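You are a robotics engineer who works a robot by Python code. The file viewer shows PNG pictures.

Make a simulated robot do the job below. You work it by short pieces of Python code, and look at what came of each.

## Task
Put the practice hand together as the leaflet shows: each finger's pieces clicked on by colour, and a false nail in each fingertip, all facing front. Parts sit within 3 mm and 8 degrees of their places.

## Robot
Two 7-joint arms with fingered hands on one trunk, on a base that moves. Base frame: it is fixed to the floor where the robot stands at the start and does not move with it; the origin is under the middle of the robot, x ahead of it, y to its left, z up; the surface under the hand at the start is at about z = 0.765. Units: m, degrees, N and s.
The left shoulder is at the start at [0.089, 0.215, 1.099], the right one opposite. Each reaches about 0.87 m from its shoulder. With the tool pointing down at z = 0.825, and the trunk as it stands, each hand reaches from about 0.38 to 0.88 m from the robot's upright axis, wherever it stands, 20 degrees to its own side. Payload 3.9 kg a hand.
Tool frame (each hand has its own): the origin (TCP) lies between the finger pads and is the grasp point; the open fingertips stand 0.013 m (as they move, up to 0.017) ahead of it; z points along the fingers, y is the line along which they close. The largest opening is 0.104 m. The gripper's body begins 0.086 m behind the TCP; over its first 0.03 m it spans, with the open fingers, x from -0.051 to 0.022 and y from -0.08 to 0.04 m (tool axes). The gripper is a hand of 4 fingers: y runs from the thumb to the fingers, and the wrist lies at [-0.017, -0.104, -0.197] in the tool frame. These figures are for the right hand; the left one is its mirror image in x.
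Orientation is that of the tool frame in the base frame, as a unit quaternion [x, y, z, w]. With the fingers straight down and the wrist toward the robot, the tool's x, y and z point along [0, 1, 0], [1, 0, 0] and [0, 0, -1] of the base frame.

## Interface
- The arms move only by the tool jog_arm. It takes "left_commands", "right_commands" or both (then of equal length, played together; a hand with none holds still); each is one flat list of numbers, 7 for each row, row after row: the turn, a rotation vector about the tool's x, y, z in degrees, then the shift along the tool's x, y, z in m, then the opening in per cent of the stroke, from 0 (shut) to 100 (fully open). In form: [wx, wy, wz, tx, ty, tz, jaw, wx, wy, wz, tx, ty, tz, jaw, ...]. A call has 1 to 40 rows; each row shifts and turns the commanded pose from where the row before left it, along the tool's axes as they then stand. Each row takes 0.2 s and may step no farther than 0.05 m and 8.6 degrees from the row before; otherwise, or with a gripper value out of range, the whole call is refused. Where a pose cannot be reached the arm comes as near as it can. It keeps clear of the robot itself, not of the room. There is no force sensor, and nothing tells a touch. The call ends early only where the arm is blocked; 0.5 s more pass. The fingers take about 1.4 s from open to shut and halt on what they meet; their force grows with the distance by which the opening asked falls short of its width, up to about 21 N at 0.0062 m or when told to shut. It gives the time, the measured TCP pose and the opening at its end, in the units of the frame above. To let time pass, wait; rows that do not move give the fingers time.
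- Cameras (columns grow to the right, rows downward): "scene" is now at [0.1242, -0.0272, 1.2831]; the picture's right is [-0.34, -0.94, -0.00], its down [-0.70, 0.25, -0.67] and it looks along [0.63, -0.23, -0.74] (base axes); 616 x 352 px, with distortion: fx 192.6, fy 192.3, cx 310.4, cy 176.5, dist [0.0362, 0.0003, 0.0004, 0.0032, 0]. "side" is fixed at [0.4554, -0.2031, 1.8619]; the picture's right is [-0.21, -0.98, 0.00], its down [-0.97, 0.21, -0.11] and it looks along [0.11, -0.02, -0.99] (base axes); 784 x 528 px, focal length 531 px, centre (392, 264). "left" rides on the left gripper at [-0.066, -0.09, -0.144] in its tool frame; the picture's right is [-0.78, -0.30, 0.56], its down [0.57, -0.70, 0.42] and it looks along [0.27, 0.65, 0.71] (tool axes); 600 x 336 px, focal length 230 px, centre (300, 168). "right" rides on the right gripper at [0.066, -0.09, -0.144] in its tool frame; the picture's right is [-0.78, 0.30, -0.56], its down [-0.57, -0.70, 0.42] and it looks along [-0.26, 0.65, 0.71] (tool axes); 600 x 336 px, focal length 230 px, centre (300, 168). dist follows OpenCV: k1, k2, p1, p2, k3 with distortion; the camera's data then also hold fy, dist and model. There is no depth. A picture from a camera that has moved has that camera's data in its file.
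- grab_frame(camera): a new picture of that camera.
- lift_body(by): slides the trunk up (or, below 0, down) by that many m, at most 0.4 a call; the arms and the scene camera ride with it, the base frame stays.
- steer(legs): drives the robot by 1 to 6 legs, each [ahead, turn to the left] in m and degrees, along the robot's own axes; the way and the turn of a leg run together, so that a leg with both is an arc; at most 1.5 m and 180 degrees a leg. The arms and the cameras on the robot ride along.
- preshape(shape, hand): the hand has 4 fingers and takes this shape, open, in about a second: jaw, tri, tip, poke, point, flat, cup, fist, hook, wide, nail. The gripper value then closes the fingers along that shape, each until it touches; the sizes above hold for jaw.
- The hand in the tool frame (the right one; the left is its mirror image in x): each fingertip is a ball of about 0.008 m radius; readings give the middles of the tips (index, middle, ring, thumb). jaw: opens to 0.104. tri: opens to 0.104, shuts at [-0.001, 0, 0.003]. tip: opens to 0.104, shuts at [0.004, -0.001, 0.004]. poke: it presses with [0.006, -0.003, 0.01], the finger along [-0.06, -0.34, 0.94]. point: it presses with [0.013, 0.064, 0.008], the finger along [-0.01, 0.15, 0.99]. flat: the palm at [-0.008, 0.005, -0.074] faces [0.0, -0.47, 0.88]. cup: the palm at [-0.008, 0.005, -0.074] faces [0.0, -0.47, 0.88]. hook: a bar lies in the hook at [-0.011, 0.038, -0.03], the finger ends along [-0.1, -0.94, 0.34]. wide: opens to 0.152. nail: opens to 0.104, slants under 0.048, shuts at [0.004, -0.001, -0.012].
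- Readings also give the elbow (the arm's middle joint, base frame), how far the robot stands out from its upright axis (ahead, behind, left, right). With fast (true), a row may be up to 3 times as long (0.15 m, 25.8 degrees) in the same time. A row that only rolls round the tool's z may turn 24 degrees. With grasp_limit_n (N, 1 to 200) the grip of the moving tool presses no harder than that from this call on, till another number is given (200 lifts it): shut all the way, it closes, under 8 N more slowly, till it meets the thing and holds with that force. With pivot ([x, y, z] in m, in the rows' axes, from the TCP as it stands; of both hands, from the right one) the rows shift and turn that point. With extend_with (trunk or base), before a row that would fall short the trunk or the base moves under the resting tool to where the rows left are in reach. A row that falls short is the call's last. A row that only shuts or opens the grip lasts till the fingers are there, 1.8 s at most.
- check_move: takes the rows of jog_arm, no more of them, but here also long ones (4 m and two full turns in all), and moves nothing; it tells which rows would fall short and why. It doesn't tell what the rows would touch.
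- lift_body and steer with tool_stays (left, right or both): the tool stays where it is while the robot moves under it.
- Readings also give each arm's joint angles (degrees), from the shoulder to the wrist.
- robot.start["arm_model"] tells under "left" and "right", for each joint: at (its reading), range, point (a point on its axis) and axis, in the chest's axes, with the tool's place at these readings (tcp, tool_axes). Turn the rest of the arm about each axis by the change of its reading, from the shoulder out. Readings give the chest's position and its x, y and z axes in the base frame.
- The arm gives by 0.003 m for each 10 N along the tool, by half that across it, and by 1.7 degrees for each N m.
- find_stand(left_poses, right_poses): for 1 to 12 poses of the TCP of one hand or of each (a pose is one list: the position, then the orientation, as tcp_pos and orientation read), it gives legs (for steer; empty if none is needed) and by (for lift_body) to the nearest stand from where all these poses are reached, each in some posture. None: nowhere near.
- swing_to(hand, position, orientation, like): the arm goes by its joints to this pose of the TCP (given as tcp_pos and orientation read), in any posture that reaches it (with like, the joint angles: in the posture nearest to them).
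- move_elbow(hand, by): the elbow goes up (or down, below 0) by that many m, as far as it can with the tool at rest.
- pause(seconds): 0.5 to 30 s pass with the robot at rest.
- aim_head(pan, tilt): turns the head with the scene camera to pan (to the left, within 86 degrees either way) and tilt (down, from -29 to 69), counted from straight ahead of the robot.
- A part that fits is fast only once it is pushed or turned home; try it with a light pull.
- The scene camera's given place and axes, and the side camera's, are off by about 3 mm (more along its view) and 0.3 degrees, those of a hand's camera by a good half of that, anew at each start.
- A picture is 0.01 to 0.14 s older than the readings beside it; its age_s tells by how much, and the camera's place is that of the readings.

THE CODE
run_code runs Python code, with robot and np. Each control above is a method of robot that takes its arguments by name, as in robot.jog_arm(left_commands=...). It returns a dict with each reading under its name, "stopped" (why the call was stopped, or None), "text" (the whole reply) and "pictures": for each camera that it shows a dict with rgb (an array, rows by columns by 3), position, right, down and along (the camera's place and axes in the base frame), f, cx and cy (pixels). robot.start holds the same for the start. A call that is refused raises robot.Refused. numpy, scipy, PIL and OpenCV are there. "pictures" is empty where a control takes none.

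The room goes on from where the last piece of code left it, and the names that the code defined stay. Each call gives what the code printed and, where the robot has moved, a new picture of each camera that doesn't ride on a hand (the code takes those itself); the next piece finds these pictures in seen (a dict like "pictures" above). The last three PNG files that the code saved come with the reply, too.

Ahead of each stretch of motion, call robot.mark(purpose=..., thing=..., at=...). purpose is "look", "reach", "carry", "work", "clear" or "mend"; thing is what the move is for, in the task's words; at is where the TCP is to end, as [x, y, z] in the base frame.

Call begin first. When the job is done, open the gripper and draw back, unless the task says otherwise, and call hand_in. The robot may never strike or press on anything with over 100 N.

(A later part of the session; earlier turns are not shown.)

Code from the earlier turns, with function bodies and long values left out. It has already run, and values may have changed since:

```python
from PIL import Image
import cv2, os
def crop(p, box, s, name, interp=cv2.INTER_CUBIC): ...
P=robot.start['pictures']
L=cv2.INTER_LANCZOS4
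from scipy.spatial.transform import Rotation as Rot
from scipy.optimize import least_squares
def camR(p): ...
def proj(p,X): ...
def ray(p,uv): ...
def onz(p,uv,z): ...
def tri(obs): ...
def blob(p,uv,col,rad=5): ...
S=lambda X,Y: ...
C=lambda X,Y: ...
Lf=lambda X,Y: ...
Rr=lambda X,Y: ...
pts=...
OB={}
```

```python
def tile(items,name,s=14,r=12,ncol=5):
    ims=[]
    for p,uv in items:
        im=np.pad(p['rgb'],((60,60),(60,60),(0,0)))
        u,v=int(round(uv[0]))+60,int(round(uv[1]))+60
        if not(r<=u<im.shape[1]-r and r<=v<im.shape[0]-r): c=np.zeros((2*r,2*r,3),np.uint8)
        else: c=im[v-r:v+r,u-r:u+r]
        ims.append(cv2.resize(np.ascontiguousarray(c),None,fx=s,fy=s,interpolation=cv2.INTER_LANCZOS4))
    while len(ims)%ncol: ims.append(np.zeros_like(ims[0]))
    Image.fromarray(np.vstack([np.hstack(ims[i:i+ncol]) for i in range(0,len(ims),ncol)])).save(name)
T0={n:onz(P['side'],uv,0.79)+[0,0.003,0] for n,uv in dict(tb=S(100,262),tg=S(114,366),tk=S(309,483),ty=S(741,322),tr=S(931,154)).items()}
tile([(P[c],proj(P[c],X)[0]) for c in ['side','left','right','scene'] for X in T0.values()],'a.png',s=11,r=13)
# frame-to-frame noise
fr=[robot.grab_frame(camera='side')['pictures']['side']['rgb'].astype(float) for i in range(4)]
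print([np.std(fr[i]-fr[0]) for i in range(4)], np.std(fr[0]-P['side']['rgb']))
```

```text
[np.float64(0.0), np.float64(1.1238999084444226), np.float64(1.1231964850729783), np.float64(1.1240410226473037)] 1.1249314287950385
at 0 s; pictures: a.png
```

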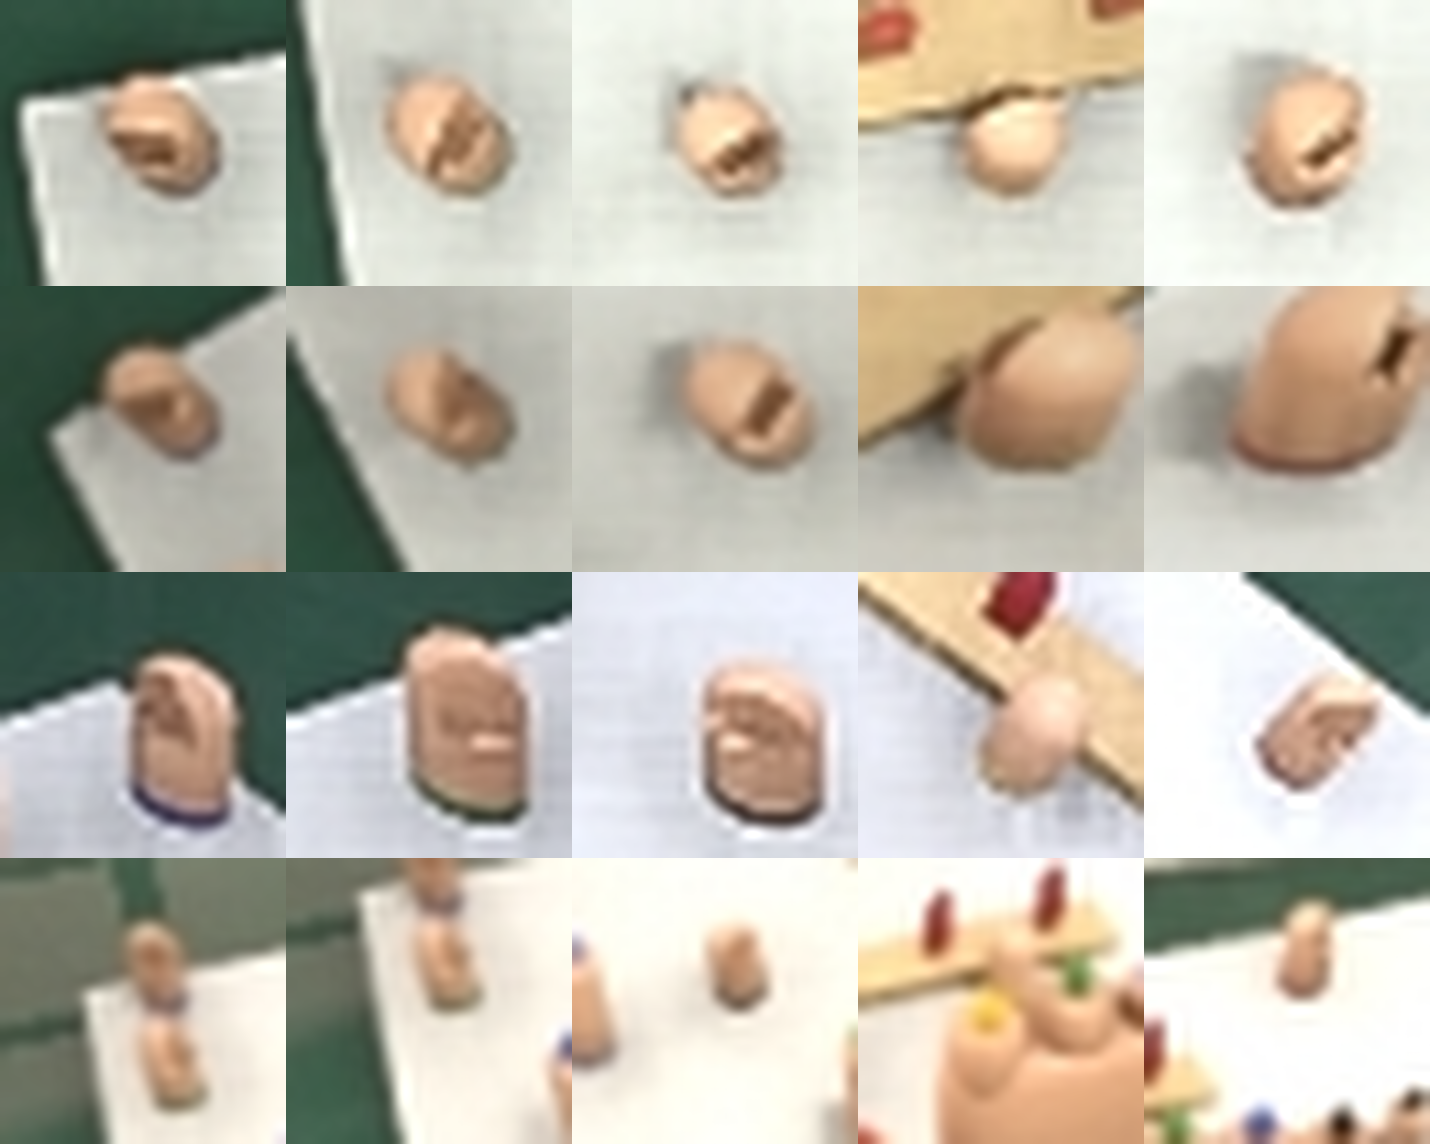

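```python
AM=robot.start['arm_model']
def fk(h,q,full=False):
    m=AM[h]; R=np.eye(3); t=np.zeros(3); pts=[]; ax=[]
    for i in range(7):
        a=np.array(m['axis'][i]); a=a/np.linalg.norm(a); p=np.array(m['point'][i])
        pts.append(R@p+t); ax.append(R@a)
        Ri=Rot.from_rotvec(a*np.radians(q[i]-m['at'][i])).as_matrix()
        t=t+R@(p-Ri@p); R=R@Ri
    pos=R@np.array(m['tcp'])+t; Rt=R@np.array(m['tool_axes']).T
    return (pos,Rt,np.array(pts),np.array(ax)) if full else (pos,Rt)
R0=np.array([[0,1,0],[1,0,0],[0,0,-1.]])
def Rz(a): return Rot.from_euler('z',a,degrees=True).as_matrix()
def toolR(yaw,pitch=0,roll=0):
    # pitch about tool x, roll about tool y (closing line)
    return Rz(yaw)@R0@Rot.from_euler('YX',[roll,pitch],degrees=True).as_matrix()
def ik(h,pos,R,q0,base=(0,0,0),lift=0,it=60):
    B=Rz(base[2]); pos=B.T@(np.array(pos)-[base[0],base[1],1.0733+lift]); R=B.T@R
    rg=np.array(AM[h]['range']); q=np.array(q0,float)
    for k in range(it):
        p,Rt,pts,ax=fk(h,q,True)
        e=np.r_[pos-p,0.25*Rot.from_matrix(R@Rt.T).as_rotvec()]
        if np.linalg.norm(e)<2e-4: break
        J=np.vstack([np.cross(ax,p-pts).T,0.25*ax.T])
        free=np.ones(7,bool)
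        for _ in range(3):
            Jf=J*free; dq=np.degrees(Jf.T@np.linalg.solve(Jf@Jf.T+2e-4*np.eye(6),e))
            bad=((q<=rg[:,0]+3.01)&(dq<0))|((q>=rg[:,1]-3.01)&(dq>0))
            if not bad.any(): break
            free&=~bad
        dq*=min(1,20/np.abs(dq).max()); q=np.clip(q+dq,rg[:,0]+3,rg[:,1]-3)
    return q,np.linalg.norm(e)
Q0={h:np.array(AM[h]['at']) for h in AM}
for h in AM:
    p,R,pts,ax=fk(h,Q0[h],True); print(h,pts, np.linalg.norm(pts[5]-pts[3]),np.linalg.norm(pts[3]-pts[1]))
def quat(R): return Rot.from_matrix(R).as_quat()
pose=lambda p,yaw:list(map(float,p))+list(map(float,quat(toolR(yaw))))
LP=[pose([0.776,-0.012,0.79],-32),pose([0.72,-0.008,0.79],38),pose([0.70,-0.179,0.805],0),pose([0.496,-0.197,0.96],0),pose([0.495,-0.277,1.04],0),pose([0.417,-0.12,0.81],0),pose([0.74,-0.447,0.79],27)]
RP=[pose([0.41,-0.40,0.81],0),pose([0.74,-0.447,0.79],27),pose([0.495,-0.30,1.03],0),pose([0.495,-0.229,1.06],0),pose([0.675,-0.331,0.79],90),pose([0.697,-0.224,0.805],0)]
print(robot.find_stand(left_poses=LP,right_poses=RP)['text'])
print(robot.find_stand(left_poses=LP[:-1],right_poses=RP)['text'])
print(robot.find_stand(right_poses=RP)['text'])
print(robot.find_stand(right_poses=[pose([0.675,-0.331,0.79],0),pose([0.495,-0.229,1.03],180)])['text'])
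print(robot.find_stand(right_poses=[pose([0.675,-0.331,0.79],150),pose([0.495,-0.229,1.03],-30)])['text'])
```

```text
left [[ 0.0698  0.1537  0.0001]
 [ 0.089   0.215   0.0266]
 [ 0.1639  0.2386  0.0636]
 [ 0.3435  0.2654  0.1579]
 [ 0.4202  0.2024  0.2121]
 [ 0.5008 -0.0123  0.282 ]
 [ 0.5339 -0.0123  0.2381]] 0.34243450468666264 0.2907749989252859
right [[ 0.0698 -0.1534  0.0001]
 [ 0.0737 -0.2228  0.0005]
 [ 0.0827 -0.3058 -0.023 ]
 [ 0.1229 -0.5038 -0.0554]
 [ 0.1883 -0.4835  0.0346]
 [ 0.3207 -0.4403  0.2298]
 [ 0.3538 -0.4403  0.1859]] 0.35284009125948257 0.29069993120054227
legs: None
by: None
legs: [[0.0, -45.0], [0.1061, 0.0], [0.0, 45.0]]
by: -0.1
legs: [[0.15, 0.0]]
by: -0.1
legs: [[0.075, 0.0]]
by: 0.0
legs: [[0.0, -18.4], [0.2372, 0.0], [0.0, 18.4]]
by: 0.0
at 0 s; pictures: scene, side
```

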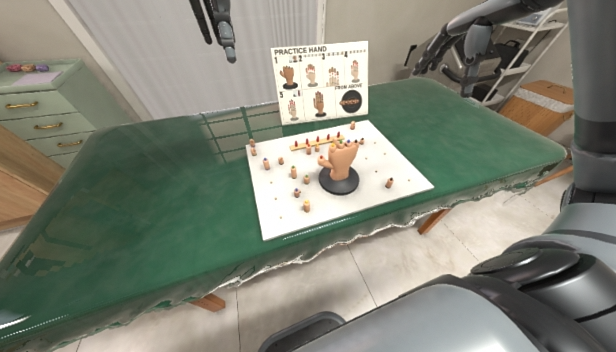

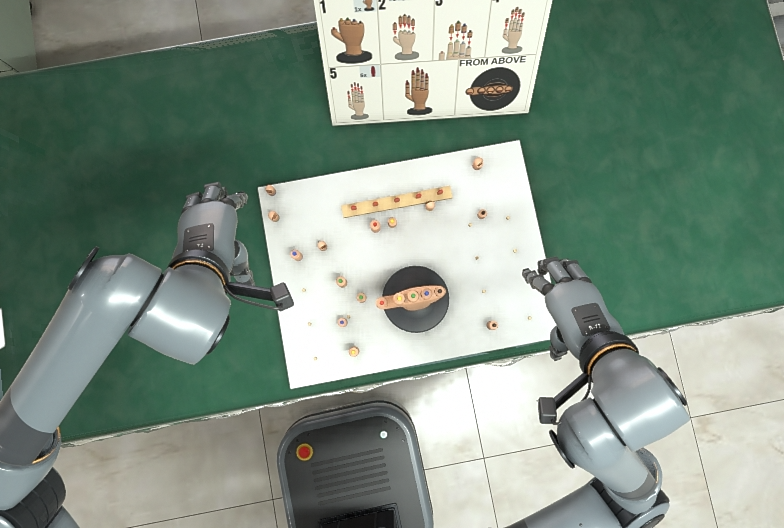

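```python
robot.mark(purpose='reach',thing='finger pieces (shape the hands)',at=[0.6057,-0.0303,1.1572])
r=robot.preshape(shape='tri',hand='left'); print(r['text'])
r=robot.preshape(shape='tip',hand='right'); print(r['text'])
def grab(*cams): return {c:robot.grab_frame(camera=c)['pictures'][c] for c in (cams or ['left','right','side','scene'])}
G=grab()
crop(G['left'],(0,0,600,336),2,'a.png'); crop(G['right'],(0,0,600,336),2,'b.png')
```

```text
clock: 0.9
left_tcp_pos: [0.6057, -0.0302, 1.1573]
left_orientation: [0.707, 0.707, 0.0, 0.0]
left_width: 0.104
left_shape: tri
left_fingertips: [[-0.0116, 0.0595, 0.0032], [0.0113, 0.0601, 0.0039], [0.0305, -0.0079, -0.0487], [-0.0002, -0.0592, 0.0008]]
left_joint angles: [110.7, 39.9, -63.6, 65.6, -102.2, 91.8, -131.2]
left_elbow: [0.346, 0.2654, 1.2288]
right_tcp_pos: [0.4253, -0.4237, 1.106]
right_orientation: [0.707, 0.707, 0.0, 0.0]
right_width: 0.1036
right_shape: jaw
right_fingertips: [[0.0121, 0.0596, 0.0028], [-0.0116, 0.0606, 0.0041], [-0.0349, 0.0593, -0.0003], [-0.0003, -0.06, 0.0015]]
right_joint angles: [10.8, 73.8, 40.3, 124.4, 83.2, -109.2, 26.6]
right_elbow: [0.123, -0.5045, 1.0174]
trunk travel left (down, up): [-0.525, 0.415]
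robot x, y, heading: [0.0011, 0.0006, -0.1]
stands out: [0.683, 0.235, 0.339, 0.577]
chest position: [-0.0004, -0.0004, 1.0733]
chest axes: [[1.0, 0.0, -0.0001], [0.0, 1.0, 0.0002], [0.0001, -0.0002, 1.0]]
head pan, tilt: [-20.0, 48.0]
clock: 1.8
left_tcp_pos: [0.6057, -0.0303, 1.1572]
left_orientation: [0.707, 0.707, 0.0, 0.0]
left_width: 0.104
left_shape: tri
left_fingertips: [[-0.0116, 0.0595, 0.0032], [0.0113, 0.0601, 0.0039], [0.0301, -0.0072, -0.0539], [-0.0002, -0.0592, 0.0008]]
left_joint angles: [110.7, 39.9, -63.6, 65.6, -102.2, 91.8, -131.2]
left_elbow: [0.346, 0.2654, 1.2288]
right_tcp_pos: [0.4253, -0.4237, 1.106]
right_orientation: [0.707, 0.707, 0.0, 0.0]
right_width: 0.0983
right_shape: tip
right_fingertips: [[0.0121, 0.0579, 0.0031], [-0.0111, -0.0032, -0.0413], [-0.0297, -0.0065, -0.051], [-0.0003, -0.06, 0.0015]]
right_joint angles: [10.8, 73.8, 40.3, 124.4, 83.2, -109.2, 26.6]
right_elbow: [0.123, -0.5045, 1.0174]
trunk travel left (down, up): [-0.525, 0.415]
robot x, y, heading: [0.0011, 0.0006, -0.1]
stands out: [0.683, 0.235, 0.339, 0.577]
chest position: [-0.0005, -0.0004, 1.0733]
chest axes: [[1.0, 0.0, -0.0001], [0.0, 1.0, 0.0001], [0.0001, -0.0001, 1.0]]
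head pan, tilt: [-20.0, 48.0]
at 2 s; pictures: scene, side, a.png, b.png
```

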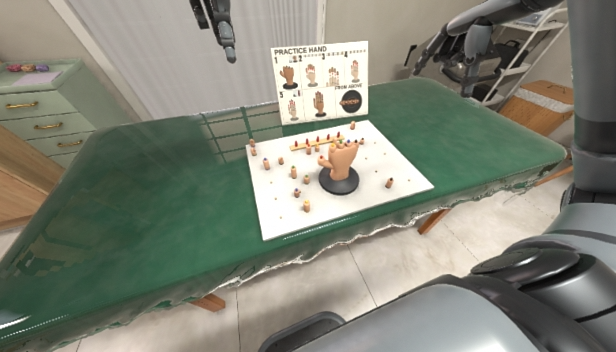

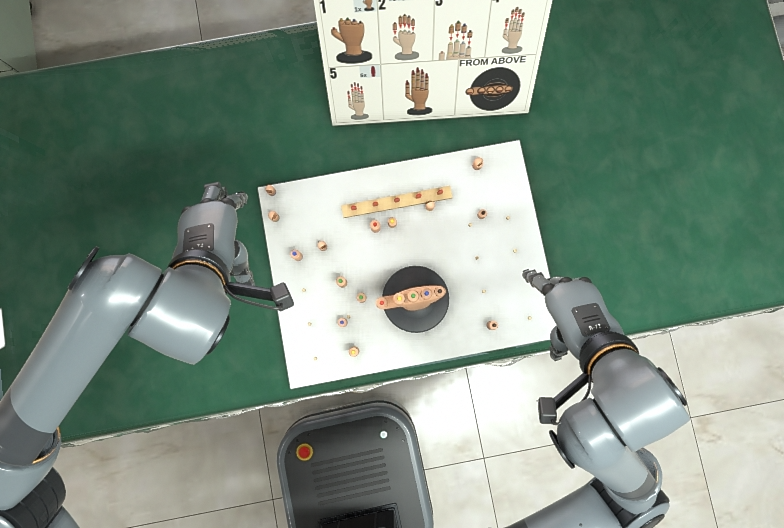

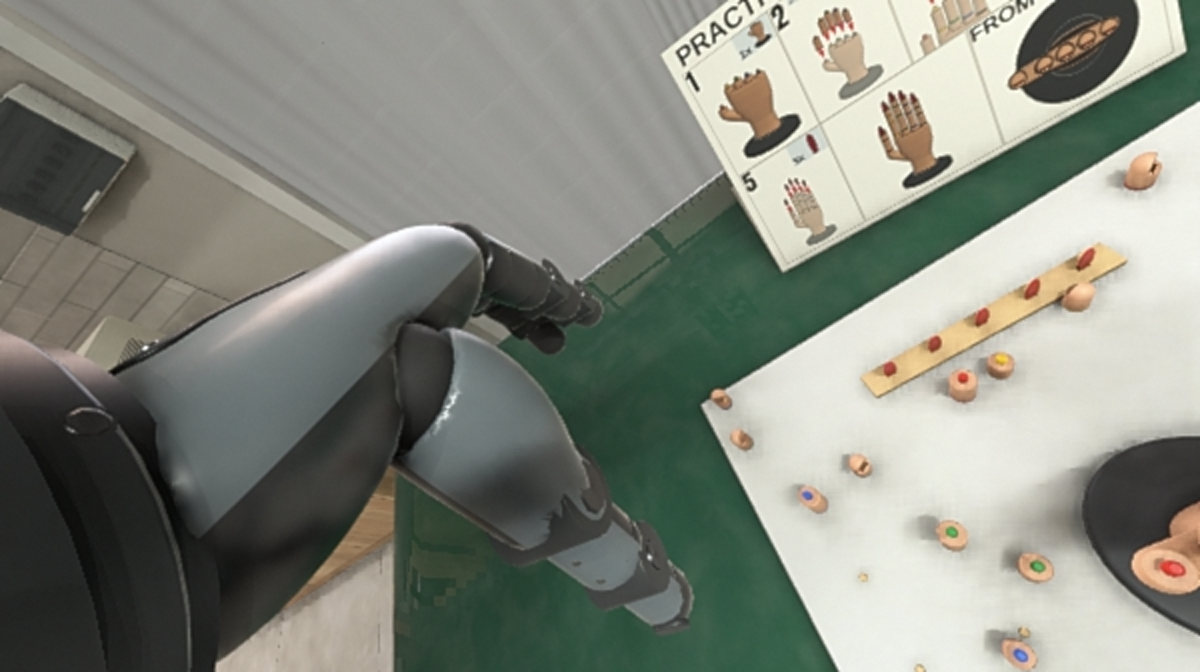

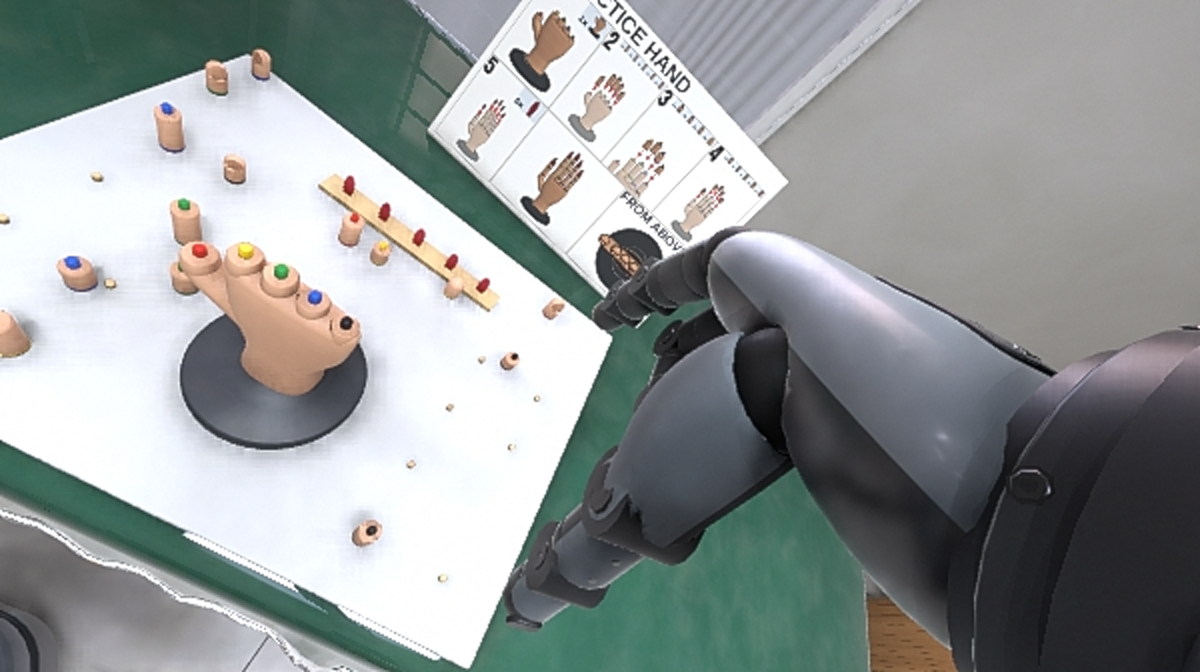

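```python
from scipy import ndimage as ndi
from scipy.sparse import lil_matrix
print(r['left_orientation'],r['left_tcp_pos'])
def score(w,col):
    R,G,B=w[...,0]+1,w[...,1]+1,w[...,2]+1
    if col=='r': return np.clip(((R-G)/R-0.36)/0.25,0,1)*(R>60)
    if col=='n': return np.clip(((R-G)/R-0.30)/0.22,0,1)*(R>45)
    if col=='y': return np.clip(((G-B)/G-0.27)/0.22,0,1)*(G/R>0.72)*(G>70)
    if col=='g': return np.clip(((G-R)/np.maximum(G,R)+0.12)/0.42,0,1)*((G-B)/G>0.1)
    if col=='b': return np.clip(((B-R)/np.maximum(B,R)+0.12)/0.5,0,1)*((B-G)/B>0.06)
    if col=='k':
        V=w.max(2); hi=np.percentile(V,65); lo=V.min(); return np.clip(((hi-V)/(hi-lo+1e-6)-0.25)/0.5,0,1)
    if col=='s':
        c=(R-B)/R; bg=np.median(c); return np.clip((c-bg-0.05)/0.15,0,1)
def findblob(p,uv,col,rpx,search=None):
    H,W=p['rgb'].shape[:2]; rad=int(np.ceil(rpx*1.6+1.5+(search or 0)))
    u,v=int(uv[0]),int(uv[1])
    if not(rpx+1<uv[0]<W-rpx-1 and rpx+1<uv[1]<H-rpx-1): return None
    x0,y0=max(u-rad,0),max(v-rad,0)
    w=p['rgb'][y0:v+rad+1,x0:u+rad+1].astype(float)
    s=score(w,col); lab,n=ndi.label(s>0.45)
    if n==0: return None
    yy,xx=np.mgrid[:s.shape[0],:s.shape[1]]; best=None
    for i in range(1,n+1):
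        m=lab==i; d=np.hypot(xx[m].mean()+x0+.5-uv[0],yy[m].mean()+y0+.5-uv[1])/ (1+0.0*m.sum())
        if m.sum()<0.25*np.pi*rpx**2 and n>1: d+=3
        if best is None or d<best[0]: best=(d,m)
    m=ndi.binary_fill_holes(best[1]); core=ndi.binary_erosion(m)
    if m[0].any() or m[-1].any() or m[:,0].any() or m[:,-1].any(): return None
    s=np.where(core,1,s)*ndi.binary_dilation(m,np.ones((3,3)))
    return np.array([x0+(xx*s).sum()/s.sum()+.5,y0+(yy*s).sum()/s.sum()+.5]),s.sum()
def corr(p,d):
    q=dict(p); R=camR(p); q['position']=np.array(p['position'])+R.T@d[3:]
    R2=Rot.from_rotvec(-np.array(d[:3])).as_matrix()@R; q['right'],q['down'],q['along']=R2; return q
LM={}; LC={}
for n,(c,d) in pts.items():
    LM[n]=tri([(P[k],uv) for k,uv in OB[n].items()])[0]; LC[n]=c
LM['g2'][2]=0.813; LM['g2']=onz(P['left'],OB['g2']['left'],0.813)
for i,xy in enumerate([(236,660),(259,796),(282,934),(414,767),(899,400),(927,532),(955,664),(1051,372),(1079,503),(1138,772)]):
    LM['s%d'%i]=onz(P['side'],np.array(S(*xy))+[1.6,-0.7],0.783); LC['s%d'%i]='s'
RAD={'r':.0035,'y':.0035,'g':.0035,'b':.0035,'k':.0035,'s':.0032,'n':.008}
SH=[]  # shots
MOUNT={c:np.zeros(6) for c in ['left','right','side','scene']}
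def cam(sh): return corr(corr(sh['p'],MOUNT[sh['cam']]),sh['d'])
def detect(sh,names=None,search=2,tol=3.5):
    p=cam(sh); sh['obs']={}; sh['area']={}
    for n in (names or [n for n in LM if n not in GONE]):
        c=camR(p)@(LM[n]-p['position'])
        if c[2]<0.05: continue
        uv=proj(p,LM[n])[0]; cs=c[2]/np.linalg.norm(c); rpx=RAD[LC[n]]*p['f']/c[2]/np.sqrt(cs)
        b=findblob(sh['p'],uv,LC[n],rpx,search)
        if b is None or np.linalg.norm(b[0]-uv)>tol: continue
        sh['obs'][n]=b[0]; sh['area'][n]=b[1]/(np.pi*rpx**2)
GONE=set()
for c in P:
    sh=dict(cam=c,p=P[c],d=np.zeros(6)); SH.append(sh); detect(sh,search=3,tol=4.5)
    print(c,{n:round(a,2) for n,a in sh['area'].items()})
def draw(sh,name,box=None,s=3,extra=[]):
    im=sh['p']['rgb']; H,W=im.shape[:2]; x0,y0,x1,y1=box or (0,0,W,H)
    x0=max(x0,0);y0=max(y0,0)
    c=cv2.resize(np.ascontiguousarray(im[y0:y1,x0:x1]),None,fx=s,fy=s,interpolation=cv2.INTER_LANCZOS4)
    f=lambda uv:(int(round((uv[0]-x0)*s-.5)),int(round((uv[1]-y0)*s-.5)))
    for n,uv in sh.get('obs',{}).items():
        cv2.drawMarker(c,f(uv),(0,255,255),cv2.MARKER_CROSS,8,1); cv2.putText(c,n,tuple(np.array(f(uv))+[8,-8]),0,0.4,(0,90,255),1)
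    for X in extra:
        for uv in proj(cam(sh),X): cv2.circle(c,f(uv),1,(255,0,255),-1)
    Image.fromarray(c).save(name)
print([s['cam'] for s in SH])
draw(SH[0],'a.png',(240,110,440,245),6); draw(SH[1],'b.png',(0,15,300,305),4); draw(SH[3],'c.png',(245,135,565,395),4)
```

```text
[0.707, 0.707, 0.0, 0.0] [0.6057, -0.0303, 1.1572]
Traceback (most recent call last):
  File "code9", line 37, in <module>
    for n,(c,d) in pts.items():
                   ^^^^^^^^^
AttributeError: 'numpy.ndarray' object has no attribute 'items'. Did you mean: 'item'?
at 2 s; pictures: none, as the robot has not moved
```

```python
LM={}; LC={}
for n in OB:
    LM[n]=tri([(P[k],uv) for k,uv in OB[n].items()])[0]; LC[n]=n[2] if n[0]=='H' else n[0]
LM['g2']=onz(P['left'],OB['g2']['left'],0.813)
for i,xy in enumerate([(236,660),(259,796),(282,934),(414,767),(899,400),(927,532),(955,664),(1051,372),(1079,503),(1138,772)]):
    LM['s%d'%i]=onz(P['side'],np.array(S(*xy))+[1.6,-0.7],0.783); LC['s%d'%i]='s'
RAD={'r':.0035,'y':.0035,'g':.0035,'b':.0035,'k':.0035,'s':.0032,'n':.008}
SH=[]  # shots
MOUNT={c:np.zeros(6) for c in ['left','right','side','scene']}
def cam(sh): return corr(corr(sh['p'],MOUNT[sh['cam']]),sh['d'])
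def detect(sh,names=None,search=2,tol=3.5):
    p=cam(sh); sh['obs']={}; sh['area']={}
    for n in (names or [n for n in LM if n not in GONE]):
        c=camR(p)@(LM[n]-p['position'])
        if c[2]<0.05: continue
        uv=proj(p,LM[n])[0]; cs=c[2]/np.linalg.norm(c); rpx=RAD[LC[n]]*p['f']/c[2]/np.sqrt(cs)
        b=findblob(sh['p'],uv,LC[n],rpx,search)
        if b is None or np.linalg.norm(b[0]-uv)>tol: continue
        sh['obs'][n]=b[0]; sh['area'][n]=b[1]/(np.pi*rpx**2)
GONE=set()
for c in ['scene','right','left','side']:
    sh=dict(cam=c,p=P[c],d=np.zeros(6)); SH.append(sh); detect(sh,search=3,tol=4.5)
    print(c,{n:round(float(a),2) for n,a in sh['area'].items()})
def draw(sh,name,box=None,s=3,extra=[]):
    im=sh['p']['rgb']; H,W=im.shape[:2]; x0,y0,x1,y1=[int(b) for b in (box or (0,0,W,H))]
    x0=max(x0,0);y0=max(y0,0)
    c=cv2.resize(np.ascontiguousarray(im[y0:y1,x0:x1]),None,fx=s,fy=s,interpolation=cv2.INTER_LANCZOS4)
    f=lambda uv:(int(round((uv[0]-x0)*s-.5)),int(round((uv[1]-y0)*s-.5)))
    for n,uv in sh.get('obs',{}).items():
        cv2.drawMarker(c,f(uv),(0,255,255),cv2.MARKER_CROSS,8,1); cv2.putText(c,n,(f(uv)[0]+8,f(uv)[1]-8),0,0.4,(0,90,255),1)
    for X in extra:
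        for uv in proj(cam(sh),X): cv2.circle(c,f(uv),1,(255,0,255),-1)
    if name: Image.fromarray(c).save(name)
    return c
draw(SH[0],'a.png',(240,110,440,245),6); draw(SH[1],'b.png',(0,15,300,305),4); _=draw(SH[3],'c.png',(245,135,565,395),4)
```

```text
scene {'H_r': 0.45, 'H_y': 3.0, 'H_g': 0.7, 'H_b': 0.77, 'H_k': 1.36, 'r1': 0.55, 'y2': 2.23, 'b1': 0.48, 'g1': 0.81, 'g2': 0.75, 'b2': 0.41, 'y1': 0.97, 'k1': 1.59, 'k2': 1.4, 'n0': 0.45, 'n1': 0.77, 'n2': 0.48, 'n3': 0.44, 'n4': 0.38, 's0': 1.25, 's1': 1.52, 's2': 1.04, 's3': 10.84, 's6': 0.27, 's9': 0.63}
right {'H_r': 1.42, 'H_y': 1.58, 'H_g': 1.56, 'H_b': 1.54, 'H_k': 1.44, 'r1': 1.16, 'y2': 1.27, 'b1': 1.76, 'g1': 1.51, 'b2': 1.61, 'k1': 1.17, 'k2': 1.16, 'n0': 0.75, 'n1': 0.74, 'n2': 0.74, 'n3': 0.72, 'n4': 0.7, 's0': 1.54, 's3': 1.5, 's4': 1.05, 's5': 1.08, 's6': 1.28, 's7': 1.03, 's8': 0.88, 's9': 0.89}
left {'H_r': 1.22, 'r1': 1.0, 'y2': 1.83, 'b1': 1.02, 'g1': 1.02, 'g2': 1.05, 'b2': 1.03, 'n0': 0.46, 'n1': 0.43, 'n2': 0.48, 'n3': 0.46, 'n4': 0.45, 's0': 1.32, 's3': 1.27}
side {'H_r': 0.75, 'H_y': 1.33, 'H_g': 0.98, 'H_b': 0.88, 'r1': 0.79, 'y2': 1.58, 'b1': 1.07, 'g1': 1.07, 'g2': 1.0, 'b2': 0.65, 'y1': 1.11, 'k1': 1.13, 'k2': 1.29, 'n0': 0.25, 'n1': 0.2, 'n2': 0.17, 'n3': 0.26, 'n4': 0.2, 's0': 1.23, 's1': 1.16, 's2': 0.96, 's3': 1.15, 's4': 1.3, 's5': 1.12, 's6': 1.24, 's7': 1.49, 's8': 1.44, 's9': 1.2}
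at 2 s; pictures: a.png, b.png, c.png
```

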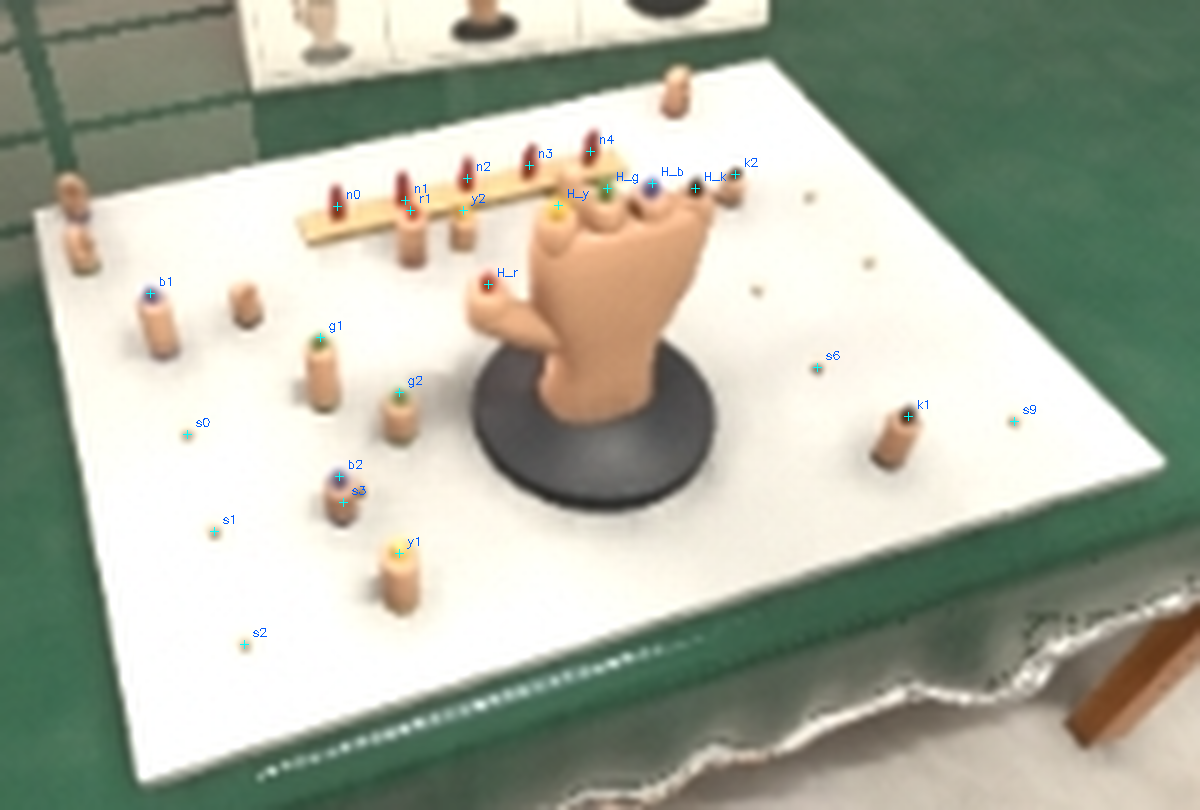

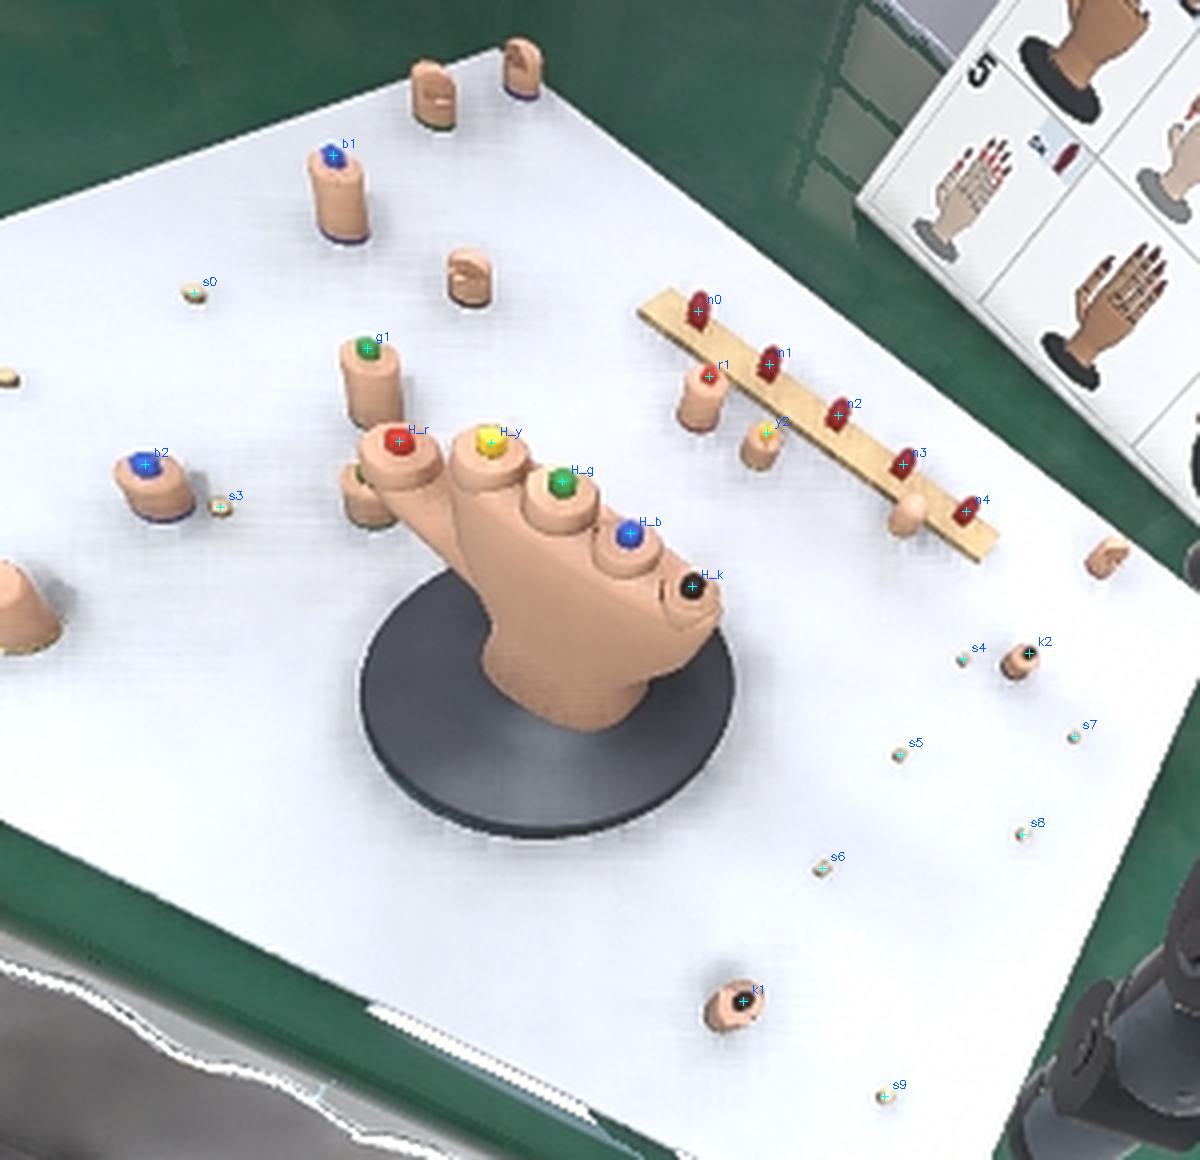

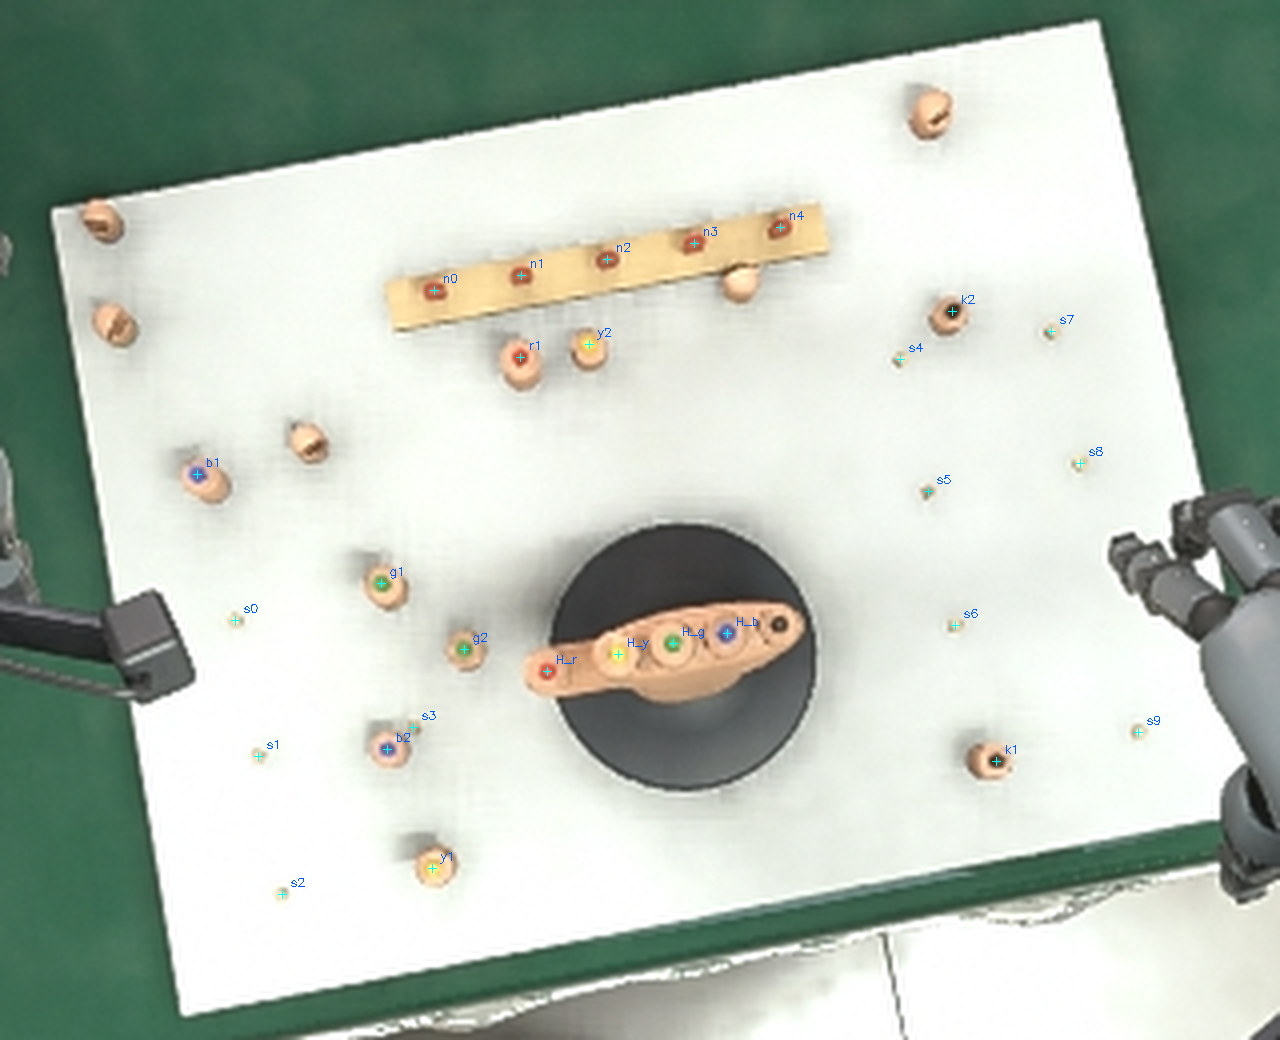

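```python
for n in ['s3','n1','r1','H_y','y2']: SH[0]['obs'].pop(n,None)
SH[3]['obs']['H_k']=np.array(S(779,664))
SIGM={'left':[.0035]*3+[.0018]*3,'right':[.0035]*3+[.0018]*3,'side':[.005]*3+[.003,.003,.005],'scene':[.005]*3+[.003,.003,.005]}
SIGD=np.array([.0012]*3+[.0005]*3)
def BA(shots=None,verbose=True):
    shots=shots or SH
    names=sorted({n for s in shots for n in s['obs']}); cams=list(MOUNT)
    il={n:24+3*i for i,n in enumerate(names)}; o=24+3*len(names)
    x0=np.r_[np.concatenate([MOUNT[c] for c in cams]),np.concatenate([LM[n] for n in names]),np.concatenate([s['d'] for s in shots])]
    studs=[n for n in names if LC[n]=='s']; L0={n:LM[n].copy() for n in names}
    def sig(s,n):
        b={'scene':.6,'side':.2,'left':.25,'right':.25}[s['cam']]
        z=np.linalg.norm(LM[n]-s['p']['position']); k=s['p']['f']/z
        return np.hypot(b,k*{'n':.0009,'s':.0003}.get(LC[n],.0002))
    SG=[np.array([sig(s,n) for n in s['obs']]) for s in shots]
    OBS=[np.array(list(s['obs'].values())) for s in shots]
    IDX=[np.array([[il[n],il[n]+1,il[n]+2] for n in s['obs']],int) for s in shots]
    def f(x,sp=None):
        out=[];row=0
        def add(v,cols):
            nonlocal row
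            v=np.atleast_1d(v); out.append(v)
            if sp is not None:
                for i in range(len(v)): sp.append(cols(i) if callable(cols) else cols)
        for j,s in enumerate(shots):
            ci=6*cams.index(s['cam']); d=x[o+6*j:o+6*j+6]
            if len(s['obs']):
                p=corr(corr(s['p'],x[ci:ci+6]),d); e=((proj(p,x[IDX[j]])-OBS[j])/SG[j][:,None])
                m=np.linalg.norm(e,axis=1,keepdims=True)+1e-9; e=e*np.sqrt(8*np.log1p(m*m/8))/m
                add(e.ravel(),lambda i:list(range(ci,ci+6))+list(range(o+6*j,o+6*j+6))+list(IDX[j][i//2]))
            add(d/(SIGD*(0.01 if s['cam']=='side' else s.get('loose',1))),lambda i:[o+6*j+i])
        for i,c in enumerate(cams): add(x[6*i:6*i+6]/SIGM[c],lambda k:[6*i+k])
        zs=np.array([x[il[n]+2] for n in studs]); add((zs-zs.mean())/.0002,[il[n]+2 for n in studs])
        for n in names: add((x[il[n]:il[n]+3]-L0[n])/.05,lambda k:[il[n]+k])
        return np.concatenate(out)
    sp=[]; f(x0,sp); M=lil_matrix((len(sp),len(x0)),dtype=int)
    for i,c in enumerate(sp): M[i,c]=1
    from scipy.optimize._numdiff import approx_derivative, group_columns
    M=M.tocsr(); grp=group_columns(M); x=x0.copy()
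    for it in range(12):
        r_=f(x); J=approx_derivative(f,x,method='2-point',abs_step=1e-7,sparsity=(M,grp)); Hs=(J.T@J).toarray()
        dx=-np.linalg.solve(Hs,J.T@r_); a=1
        while (f(x+a*dx)**2).sum()>(r_**2).sum() and a>.01: a/=2
        x=x+a*dx
        if np.abs(dx).max()<1e-5: break
    Cv=np.sqrt(np.diag(np.linalg.inv(Hs)))
    for i,c in enumerate(cams): MOUNT[c]=x[6*i:6*i+6]
    for n in names: LM[n]=x[il[n]:il[n]+3]
    for j,s in enumerate(shots): s['d']=x[o+6*j:o+6*j+6]
    if verbose:
        print('chi2/n',round((f(x)**2).sum()/(len(sp)-len(x)),2))
        for i,c in enumerate(cams): print(c,np.degrees(MOUNT[c][:3]).round(2),(MOUNT[c][3:]*1e3).round(1),'+-',(Cv[6*i+3:6*i+6]*1e3).round(1))
    return {n:Cv[il[n]:il[n]+3] for n in names}
def resid(sh): return {n:(proj(cam(sh),LM[n])[0]-uv).round(1).tolist() for n,uv in sh['obs'].items()}
cv=BA()
for n in LM: print(n,LM[n],(cv[n]*1e3).round(1))
for s in SH: print(s['cam'],resid(s))
```

```text
chi2/n 0.08
left [-0.03 -0.04  0.1 ] [ 0.9 -0.2  1.1] +- [1.5 1.4 1.4]
right [ 0.06 -0.01 -0.04] [ 0.9 -1.3 -1.9] +- [1.3 1.5 1.3]
side [ 0.12  0.15 -0.16] [0.8 0.1 0.1] +- [2.1 2.1 3.4]
scene [-0.22  0.04  0.14] [-0.3  3.1  3.8] +- [2.1 2.2 2.5]
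H_r [ 0.4963 -0.1968  0.9042] [1.6 1.4 2.5]
H_y [ 0.4958 -0.2286  0.9395] [1.6 1.4 2.5]
H_g [ 0.495  -0.2526  0.9451] [1.6 1.4 2.4]
H_b [ 0.4946 -0.2765  0.9412] [1.6 1.5 2.5]
H_k [ 0.4943 -0.3004  0.9333] [1.6 1.5 2.5]
r1 [ 0.6552 -0.2149  0.8206] [2.2 1.6 3.3]
y2 [ 0.6569 -0.2506  0.8065] [2.2 1.6 3.4]
b1 [ 0.6294 -0.0482  0.8292] [2.1 1.9 3.3]
g1 [ 0.5577 -0.1262  0.8317] [1.8 1.6 3.1]
g2 [ 0.5192 -0.1582  0.8169] [1.7 1.6 3.8]
b2 [ 0.479  -0.1115  0.8118] [1.7 1.6 3.2]
y1 [ 0.4185 -0.1225  0.8225] [1.6 1.6 4.1]
k1 [ 0.4116 -0.4019  0.8172] [1.6 1.9 3.7]
k2 [ 0.6361 -0.4344  0.8044] [2.3 2.1 3.6]
n0 [ 0.7014 -0.1793  0.8014] [2.6 1.7 3.8]
n1 [ 0.7002 -0.2243  0.8016] [2.6 1.7 3.8]
n2 [ 0.6993 -0.269   0.8014] [2.6 1.8 3.7]
n3 [ 0.6982 -0.3141  0.8014] [2.5 1.9 3.7]
n4 [ 0.6972 -0.3589  0.8014] [2.6 2.  3.8]
s0 [ 0.5594 -0.0465  0.7847] [1.9 1.9 3.4]
s1 [ 0.4899 -0.0449  0.7847] [1.8 1.9 3.4]
s2 [ 0.4201 -0.0433  0.7847] [1.7 1.9 3.4]
s3 [ 0.4878 -0.1243  0.7847] [1.7 1.6 3.4]
s4 [ 0.6205 -0.4067  0.7847] [2.2 2.1 3.4]
s5 [ 0.5508 -0.405   0.7847] [1.9 2.  3.4]
s6 [ 0.4812 -0.4033  0.7847] [1.8 2.  3.4]
s7 [ 0.6184 -0.4862  0.7847] [2.2 2.4 3.4]
s8 [ 0.5488 -0.4846  0.7847] [2.  2.4 3.4]
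s9 [ 0.4095 -0.4811  0.7847] [1.7 2.3 3.4]
scene {'H_r': [0.1, -0.2], 'H_g': [-0.1, 0.3], 'H_b': [0.0, 0.4], 'H_k': [-0.1, 0.0], 'b1': [0.2, -0.0], 'g1': [-0.1, 0.5], 'g2': [0.0, 0.1], 'b2': [0.0, 0.3], 'y1': [-0.1, -0.0], 'k1': [-0.0, -0.0], 'k2': [0.1, 0.1], 'n0': [0.0, -0.1], 'n2': [-0.1, -0.1], 'n3': [0.1, -0.2], 'n4': [0.0, -0.0], 's0': [-0.0, -0.2], 's1': [-0.1, -0.3], 's2': [-0.1, -0.3], 's6': [0.2, -0.1], 's9': [-0.1, -0.1]}
right {'H_r': [-0.0, 0.1], 'H_y': [-0.0, 0.0], 'H_g': [0.1, -0.0], 'H_b': [0.1, -0.1], 'H_k': [-0.0, -0.0], 'r1': [-0.0, 0.0], 'y2': [0.1, -0.1], 'b1': [-0.0, 0.0], 'g1': [0.0, -0.1], 'b2': [-0.0, -0.0], 'k1': [-0.1, -0.0], 'k2': [-0.0, -0.0], 'n0': [0.0, 0.0], 'n1': [0.1, 0.0], 'n2': [0.0, -0.0], 'n3': [0.1, -0.0], 'n4': [0.2, -0.0], 's0': [-0.1, 0.1], 's3': [-0.1, 0.0], 's4': [0.0, 0.0], 's5': [-0.0, 0.0], 's6': [-0.1, 0.0], 's7': [-0.0, -0.0], 's8': [0.1, 0.0], 's9': [0.0, -0.0]}
left {'H_r': [0.0, -0.0], 'r1': [0.0, -0.1], 'y2': [-0.1, 0.1], 'b1': [0.0, -0.1], 'g1': [0.0, 0.0], 'g2': [0.0, -0.0], 'b2': [0.0, 0.0], 'n0': [-0.0, -0.0], 'n1': [0.0, 0.0], 'n2': [0.0, 0.1], 'n3': [-0.0, 0.1], 'n4': [-0.0, 0.1], 's0': [-0.1, -0.0], 's3': [-0.0, -0.0]}
side {'H_r': [-0.1, -0.0], 'H_y': [0.0, -0.0], 'H_g': [0.0, 0.1], 'H_b': [-0.0, 0.1], 'r1': [-0.1, 0.0], 'y2': [0.1, -0.0], 'b1': [-0.1, 0.0], 'g1': [0.0, 0.0], 'g2': [-0.0, -0.0], 'b2': [0.0, -0.0], 'y1': [0.0, 0.0], 'k1': [0.0, -0.0], 'k2': [0.0, -0.0], 'n0': [-0.0, 0.1], 'n1': [-0.1, 0.0], 'n2': [0.1, -0.1], 'n3': [0.0, 0.0], 'n4': [-0.0, 0.0], 's0': [0.0, -0.0], 's1': [0.0, 0.0], 's2': [0.0, 0.0], 's3': [0.1, -0.1], 's4': [-0.0, 0.0], 's5': [0.0, -0.0], 's6': [0.0, -0.1], 's7': [0.0, 0.0], 's8': [-0.1, 0.1], 's9': [-0.0, 0.0], 'H_k': [0.0, -0.0]}
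at 2 s; pictures: none, as the robot has not moved
```

```python
cs={s['cam']:cam(s) for s in SH}
for nm,o in dict(bl=dict(side=(305+137/5,630/5),scene=C(213,476),right=(205+63/7,458/7),left=(325+333/5,680/5)),br=dict(side=(305+1120/5,563/5),scene=C(641,424),left=(325+1341/5,128/5)),tl=dict(scene=C(154,92),left=(325+27/5,135/5)),tr=dict(scene=C(640,55),right=(205+1325/7,637/7))).items():
    print(nm,tri([(cs[k],np.array(v)) for k,v in o.items()]))
for nm,o in dict(c1=dict(side=S(52,249),right=Rr(503,46),left=(340+52/5,160+212/5)),c2=dict(side=S(1099,60),scene=C(641,450),right=(612/2,338/2))).items():
    print(nm,tri([(cs[k],np.array(v)) for k,v in o.items()]))
def caps(h,q,base=(0,0,0),lift=0,op=0.03):
    p,R,J,ax=fk(h,q,True); m=1 if h=='right' else -1
    T=lambda x,y,z:p+R@np.array([m*x,y,z])
    w5=J[4]+ax[4]*np.dot(J[5]-J[4],ax[4]); e5=J[4]+ax[4]*np.dot(J[3]-J[4],ax[4]); n6=(J[5]-w5)/np.linalg.norm(J[5]-w5)
    Cc=[('upper',J[1],J[3],.06),('fore',e5,w5,.047),('wrist',w5,J[5]+0.005*n6,.052),('j7',J[5],T(-.017,-.07,-.152),.047),
        ('palm1',T(-.003,-.055,-.13),T(-.003,.015,-.085),.027),('palm2',T(-.027,-.055,-.13),T(-.027,.015,-.085),.026),
        ('thb',T(0,-.045,-.09),T(0,-.04-op*.15,-.055),.019),('th2',T(0,-.04-op*.15,-.055),T(0,-.008-op/2,.002),.0095),
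        ('i1',T(.012,.03,-.08),T(.012,.03+op*.3,-.035),.011),('i2',T(.012,.03+op*.3,-.035),T(.009,.008+op/2,.003),.009),
        ('m1',T(-.011,.03,-.08),T(-.011,.03+op*.3,-.035),.011),('m2',T(-.011,.03+op*.3,-.035),T(-.011,.008+op/2,.003),.009),
        ('r1',T(-.035,.03,-.08),T(-.034,.028,-.036),.011),('r2',T(-.034,.028,-.036),T(-.031,.002,-.033),.010),('r3',T(-.031,.002,-.033),T(-.03,-.007,-.054),.009),
        ('cam',T(.066,-.09,-.144)-R@np.array([-.26*m,.65,.71])*.012,T(.066,-.09,-.144)-R@np.array([-.26*m,.65,.71])*.014,.022),('cama',T(.066,-.098,-.155),T(.0,-.085,-.17),.012)]
    B=Rz(base[2]); o=np.array([base[0],base[1],1.0733+lift])
    return [(n,B@a+o,B@b+o,r_) for n,a,b,r_ in Cc]
def drawcaps(p,cp,name,s=2,box=None):
    im=cv2.resize(p['rgb'],None,fx=s,fy=s,interpolation=cv2.INTER_CUBIC)
    for n,a,b,r_ in cp:
        mask=np.zeros(im.shape[:2],np.uint8)
        for t in np.linspace(0,1,25):
            X=a+(b-a)*t; z=(camR(p)@(X-p['position']))[2]
            if z<0.06: continue
            uv=proj(p,X)[0]*s
            if np.abs(uv).max()<1e4: cv2.circle(mask,(int(uv[0]),int(uv[1])),int(r_*p['f']/z*s),255,-1)
        cn,_=cv2.findContours(mask,cv2.RETR_EXTERNAL,cv2.CHAIN_APPROX_NONE); cv2.drawContours(im,cn,-1,(255,60,0),1)
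    if box: im=im[box[1]*s:box[3]*s,box[0]*s:box[2]*s]
    Image.fromarray(im).save(name)
cp=caps('left',Q0['left'],op=.104)+caps('right',Q0['right'],op=.104)
drawcaps(corr(G['side'],MOUNT['side']),cp,'a.png')
drawcaps(corr(G['scene'],MOUNT['scene']),[c for c in cp if c[0] not in('upper','fore')],'b.png',4,(160,0,520,110))
crop(G['scene'],(160,0,520,110),4,'c.png',L)
```

```text
bl (array([ 0.8917, -0.1706,  0.7716]), array([ 0.2008, -0.2387, -0.1392,  0.0579, -0.2414, -0.1659,  0.1771,  0.1223]))
br (array([ 0.8349, -0.587 ,  0.7702]), array([-0.1293, -0.3712, -0.2624, -0.1951,  0.3153,  0.3065]))
tl (array([ 1.0377, -0.1908,  1.034 ]), array([ 0.0967, -0.0132, -0.0432,  0.0234]))
tr (array([ 0.9787, -0.6048,  1.0328]), array([ 0.187 ,  0.5152,  0.2033, -0.3043]))
c1 (array([0.7899, 0.0061, 0.7833]), array([ 0.0411, -0.3512, -0.8822,  0.1955,  0.3152, -0.7028]))
c2 (array([ 0.7759, -0.5497,  0.781 ]), array([-0.1263,  0.1215, -0.0471,  0.4114,  0.4781, -0.1472]))
at 2 s; pictures: a.png, b.png, c.png
```

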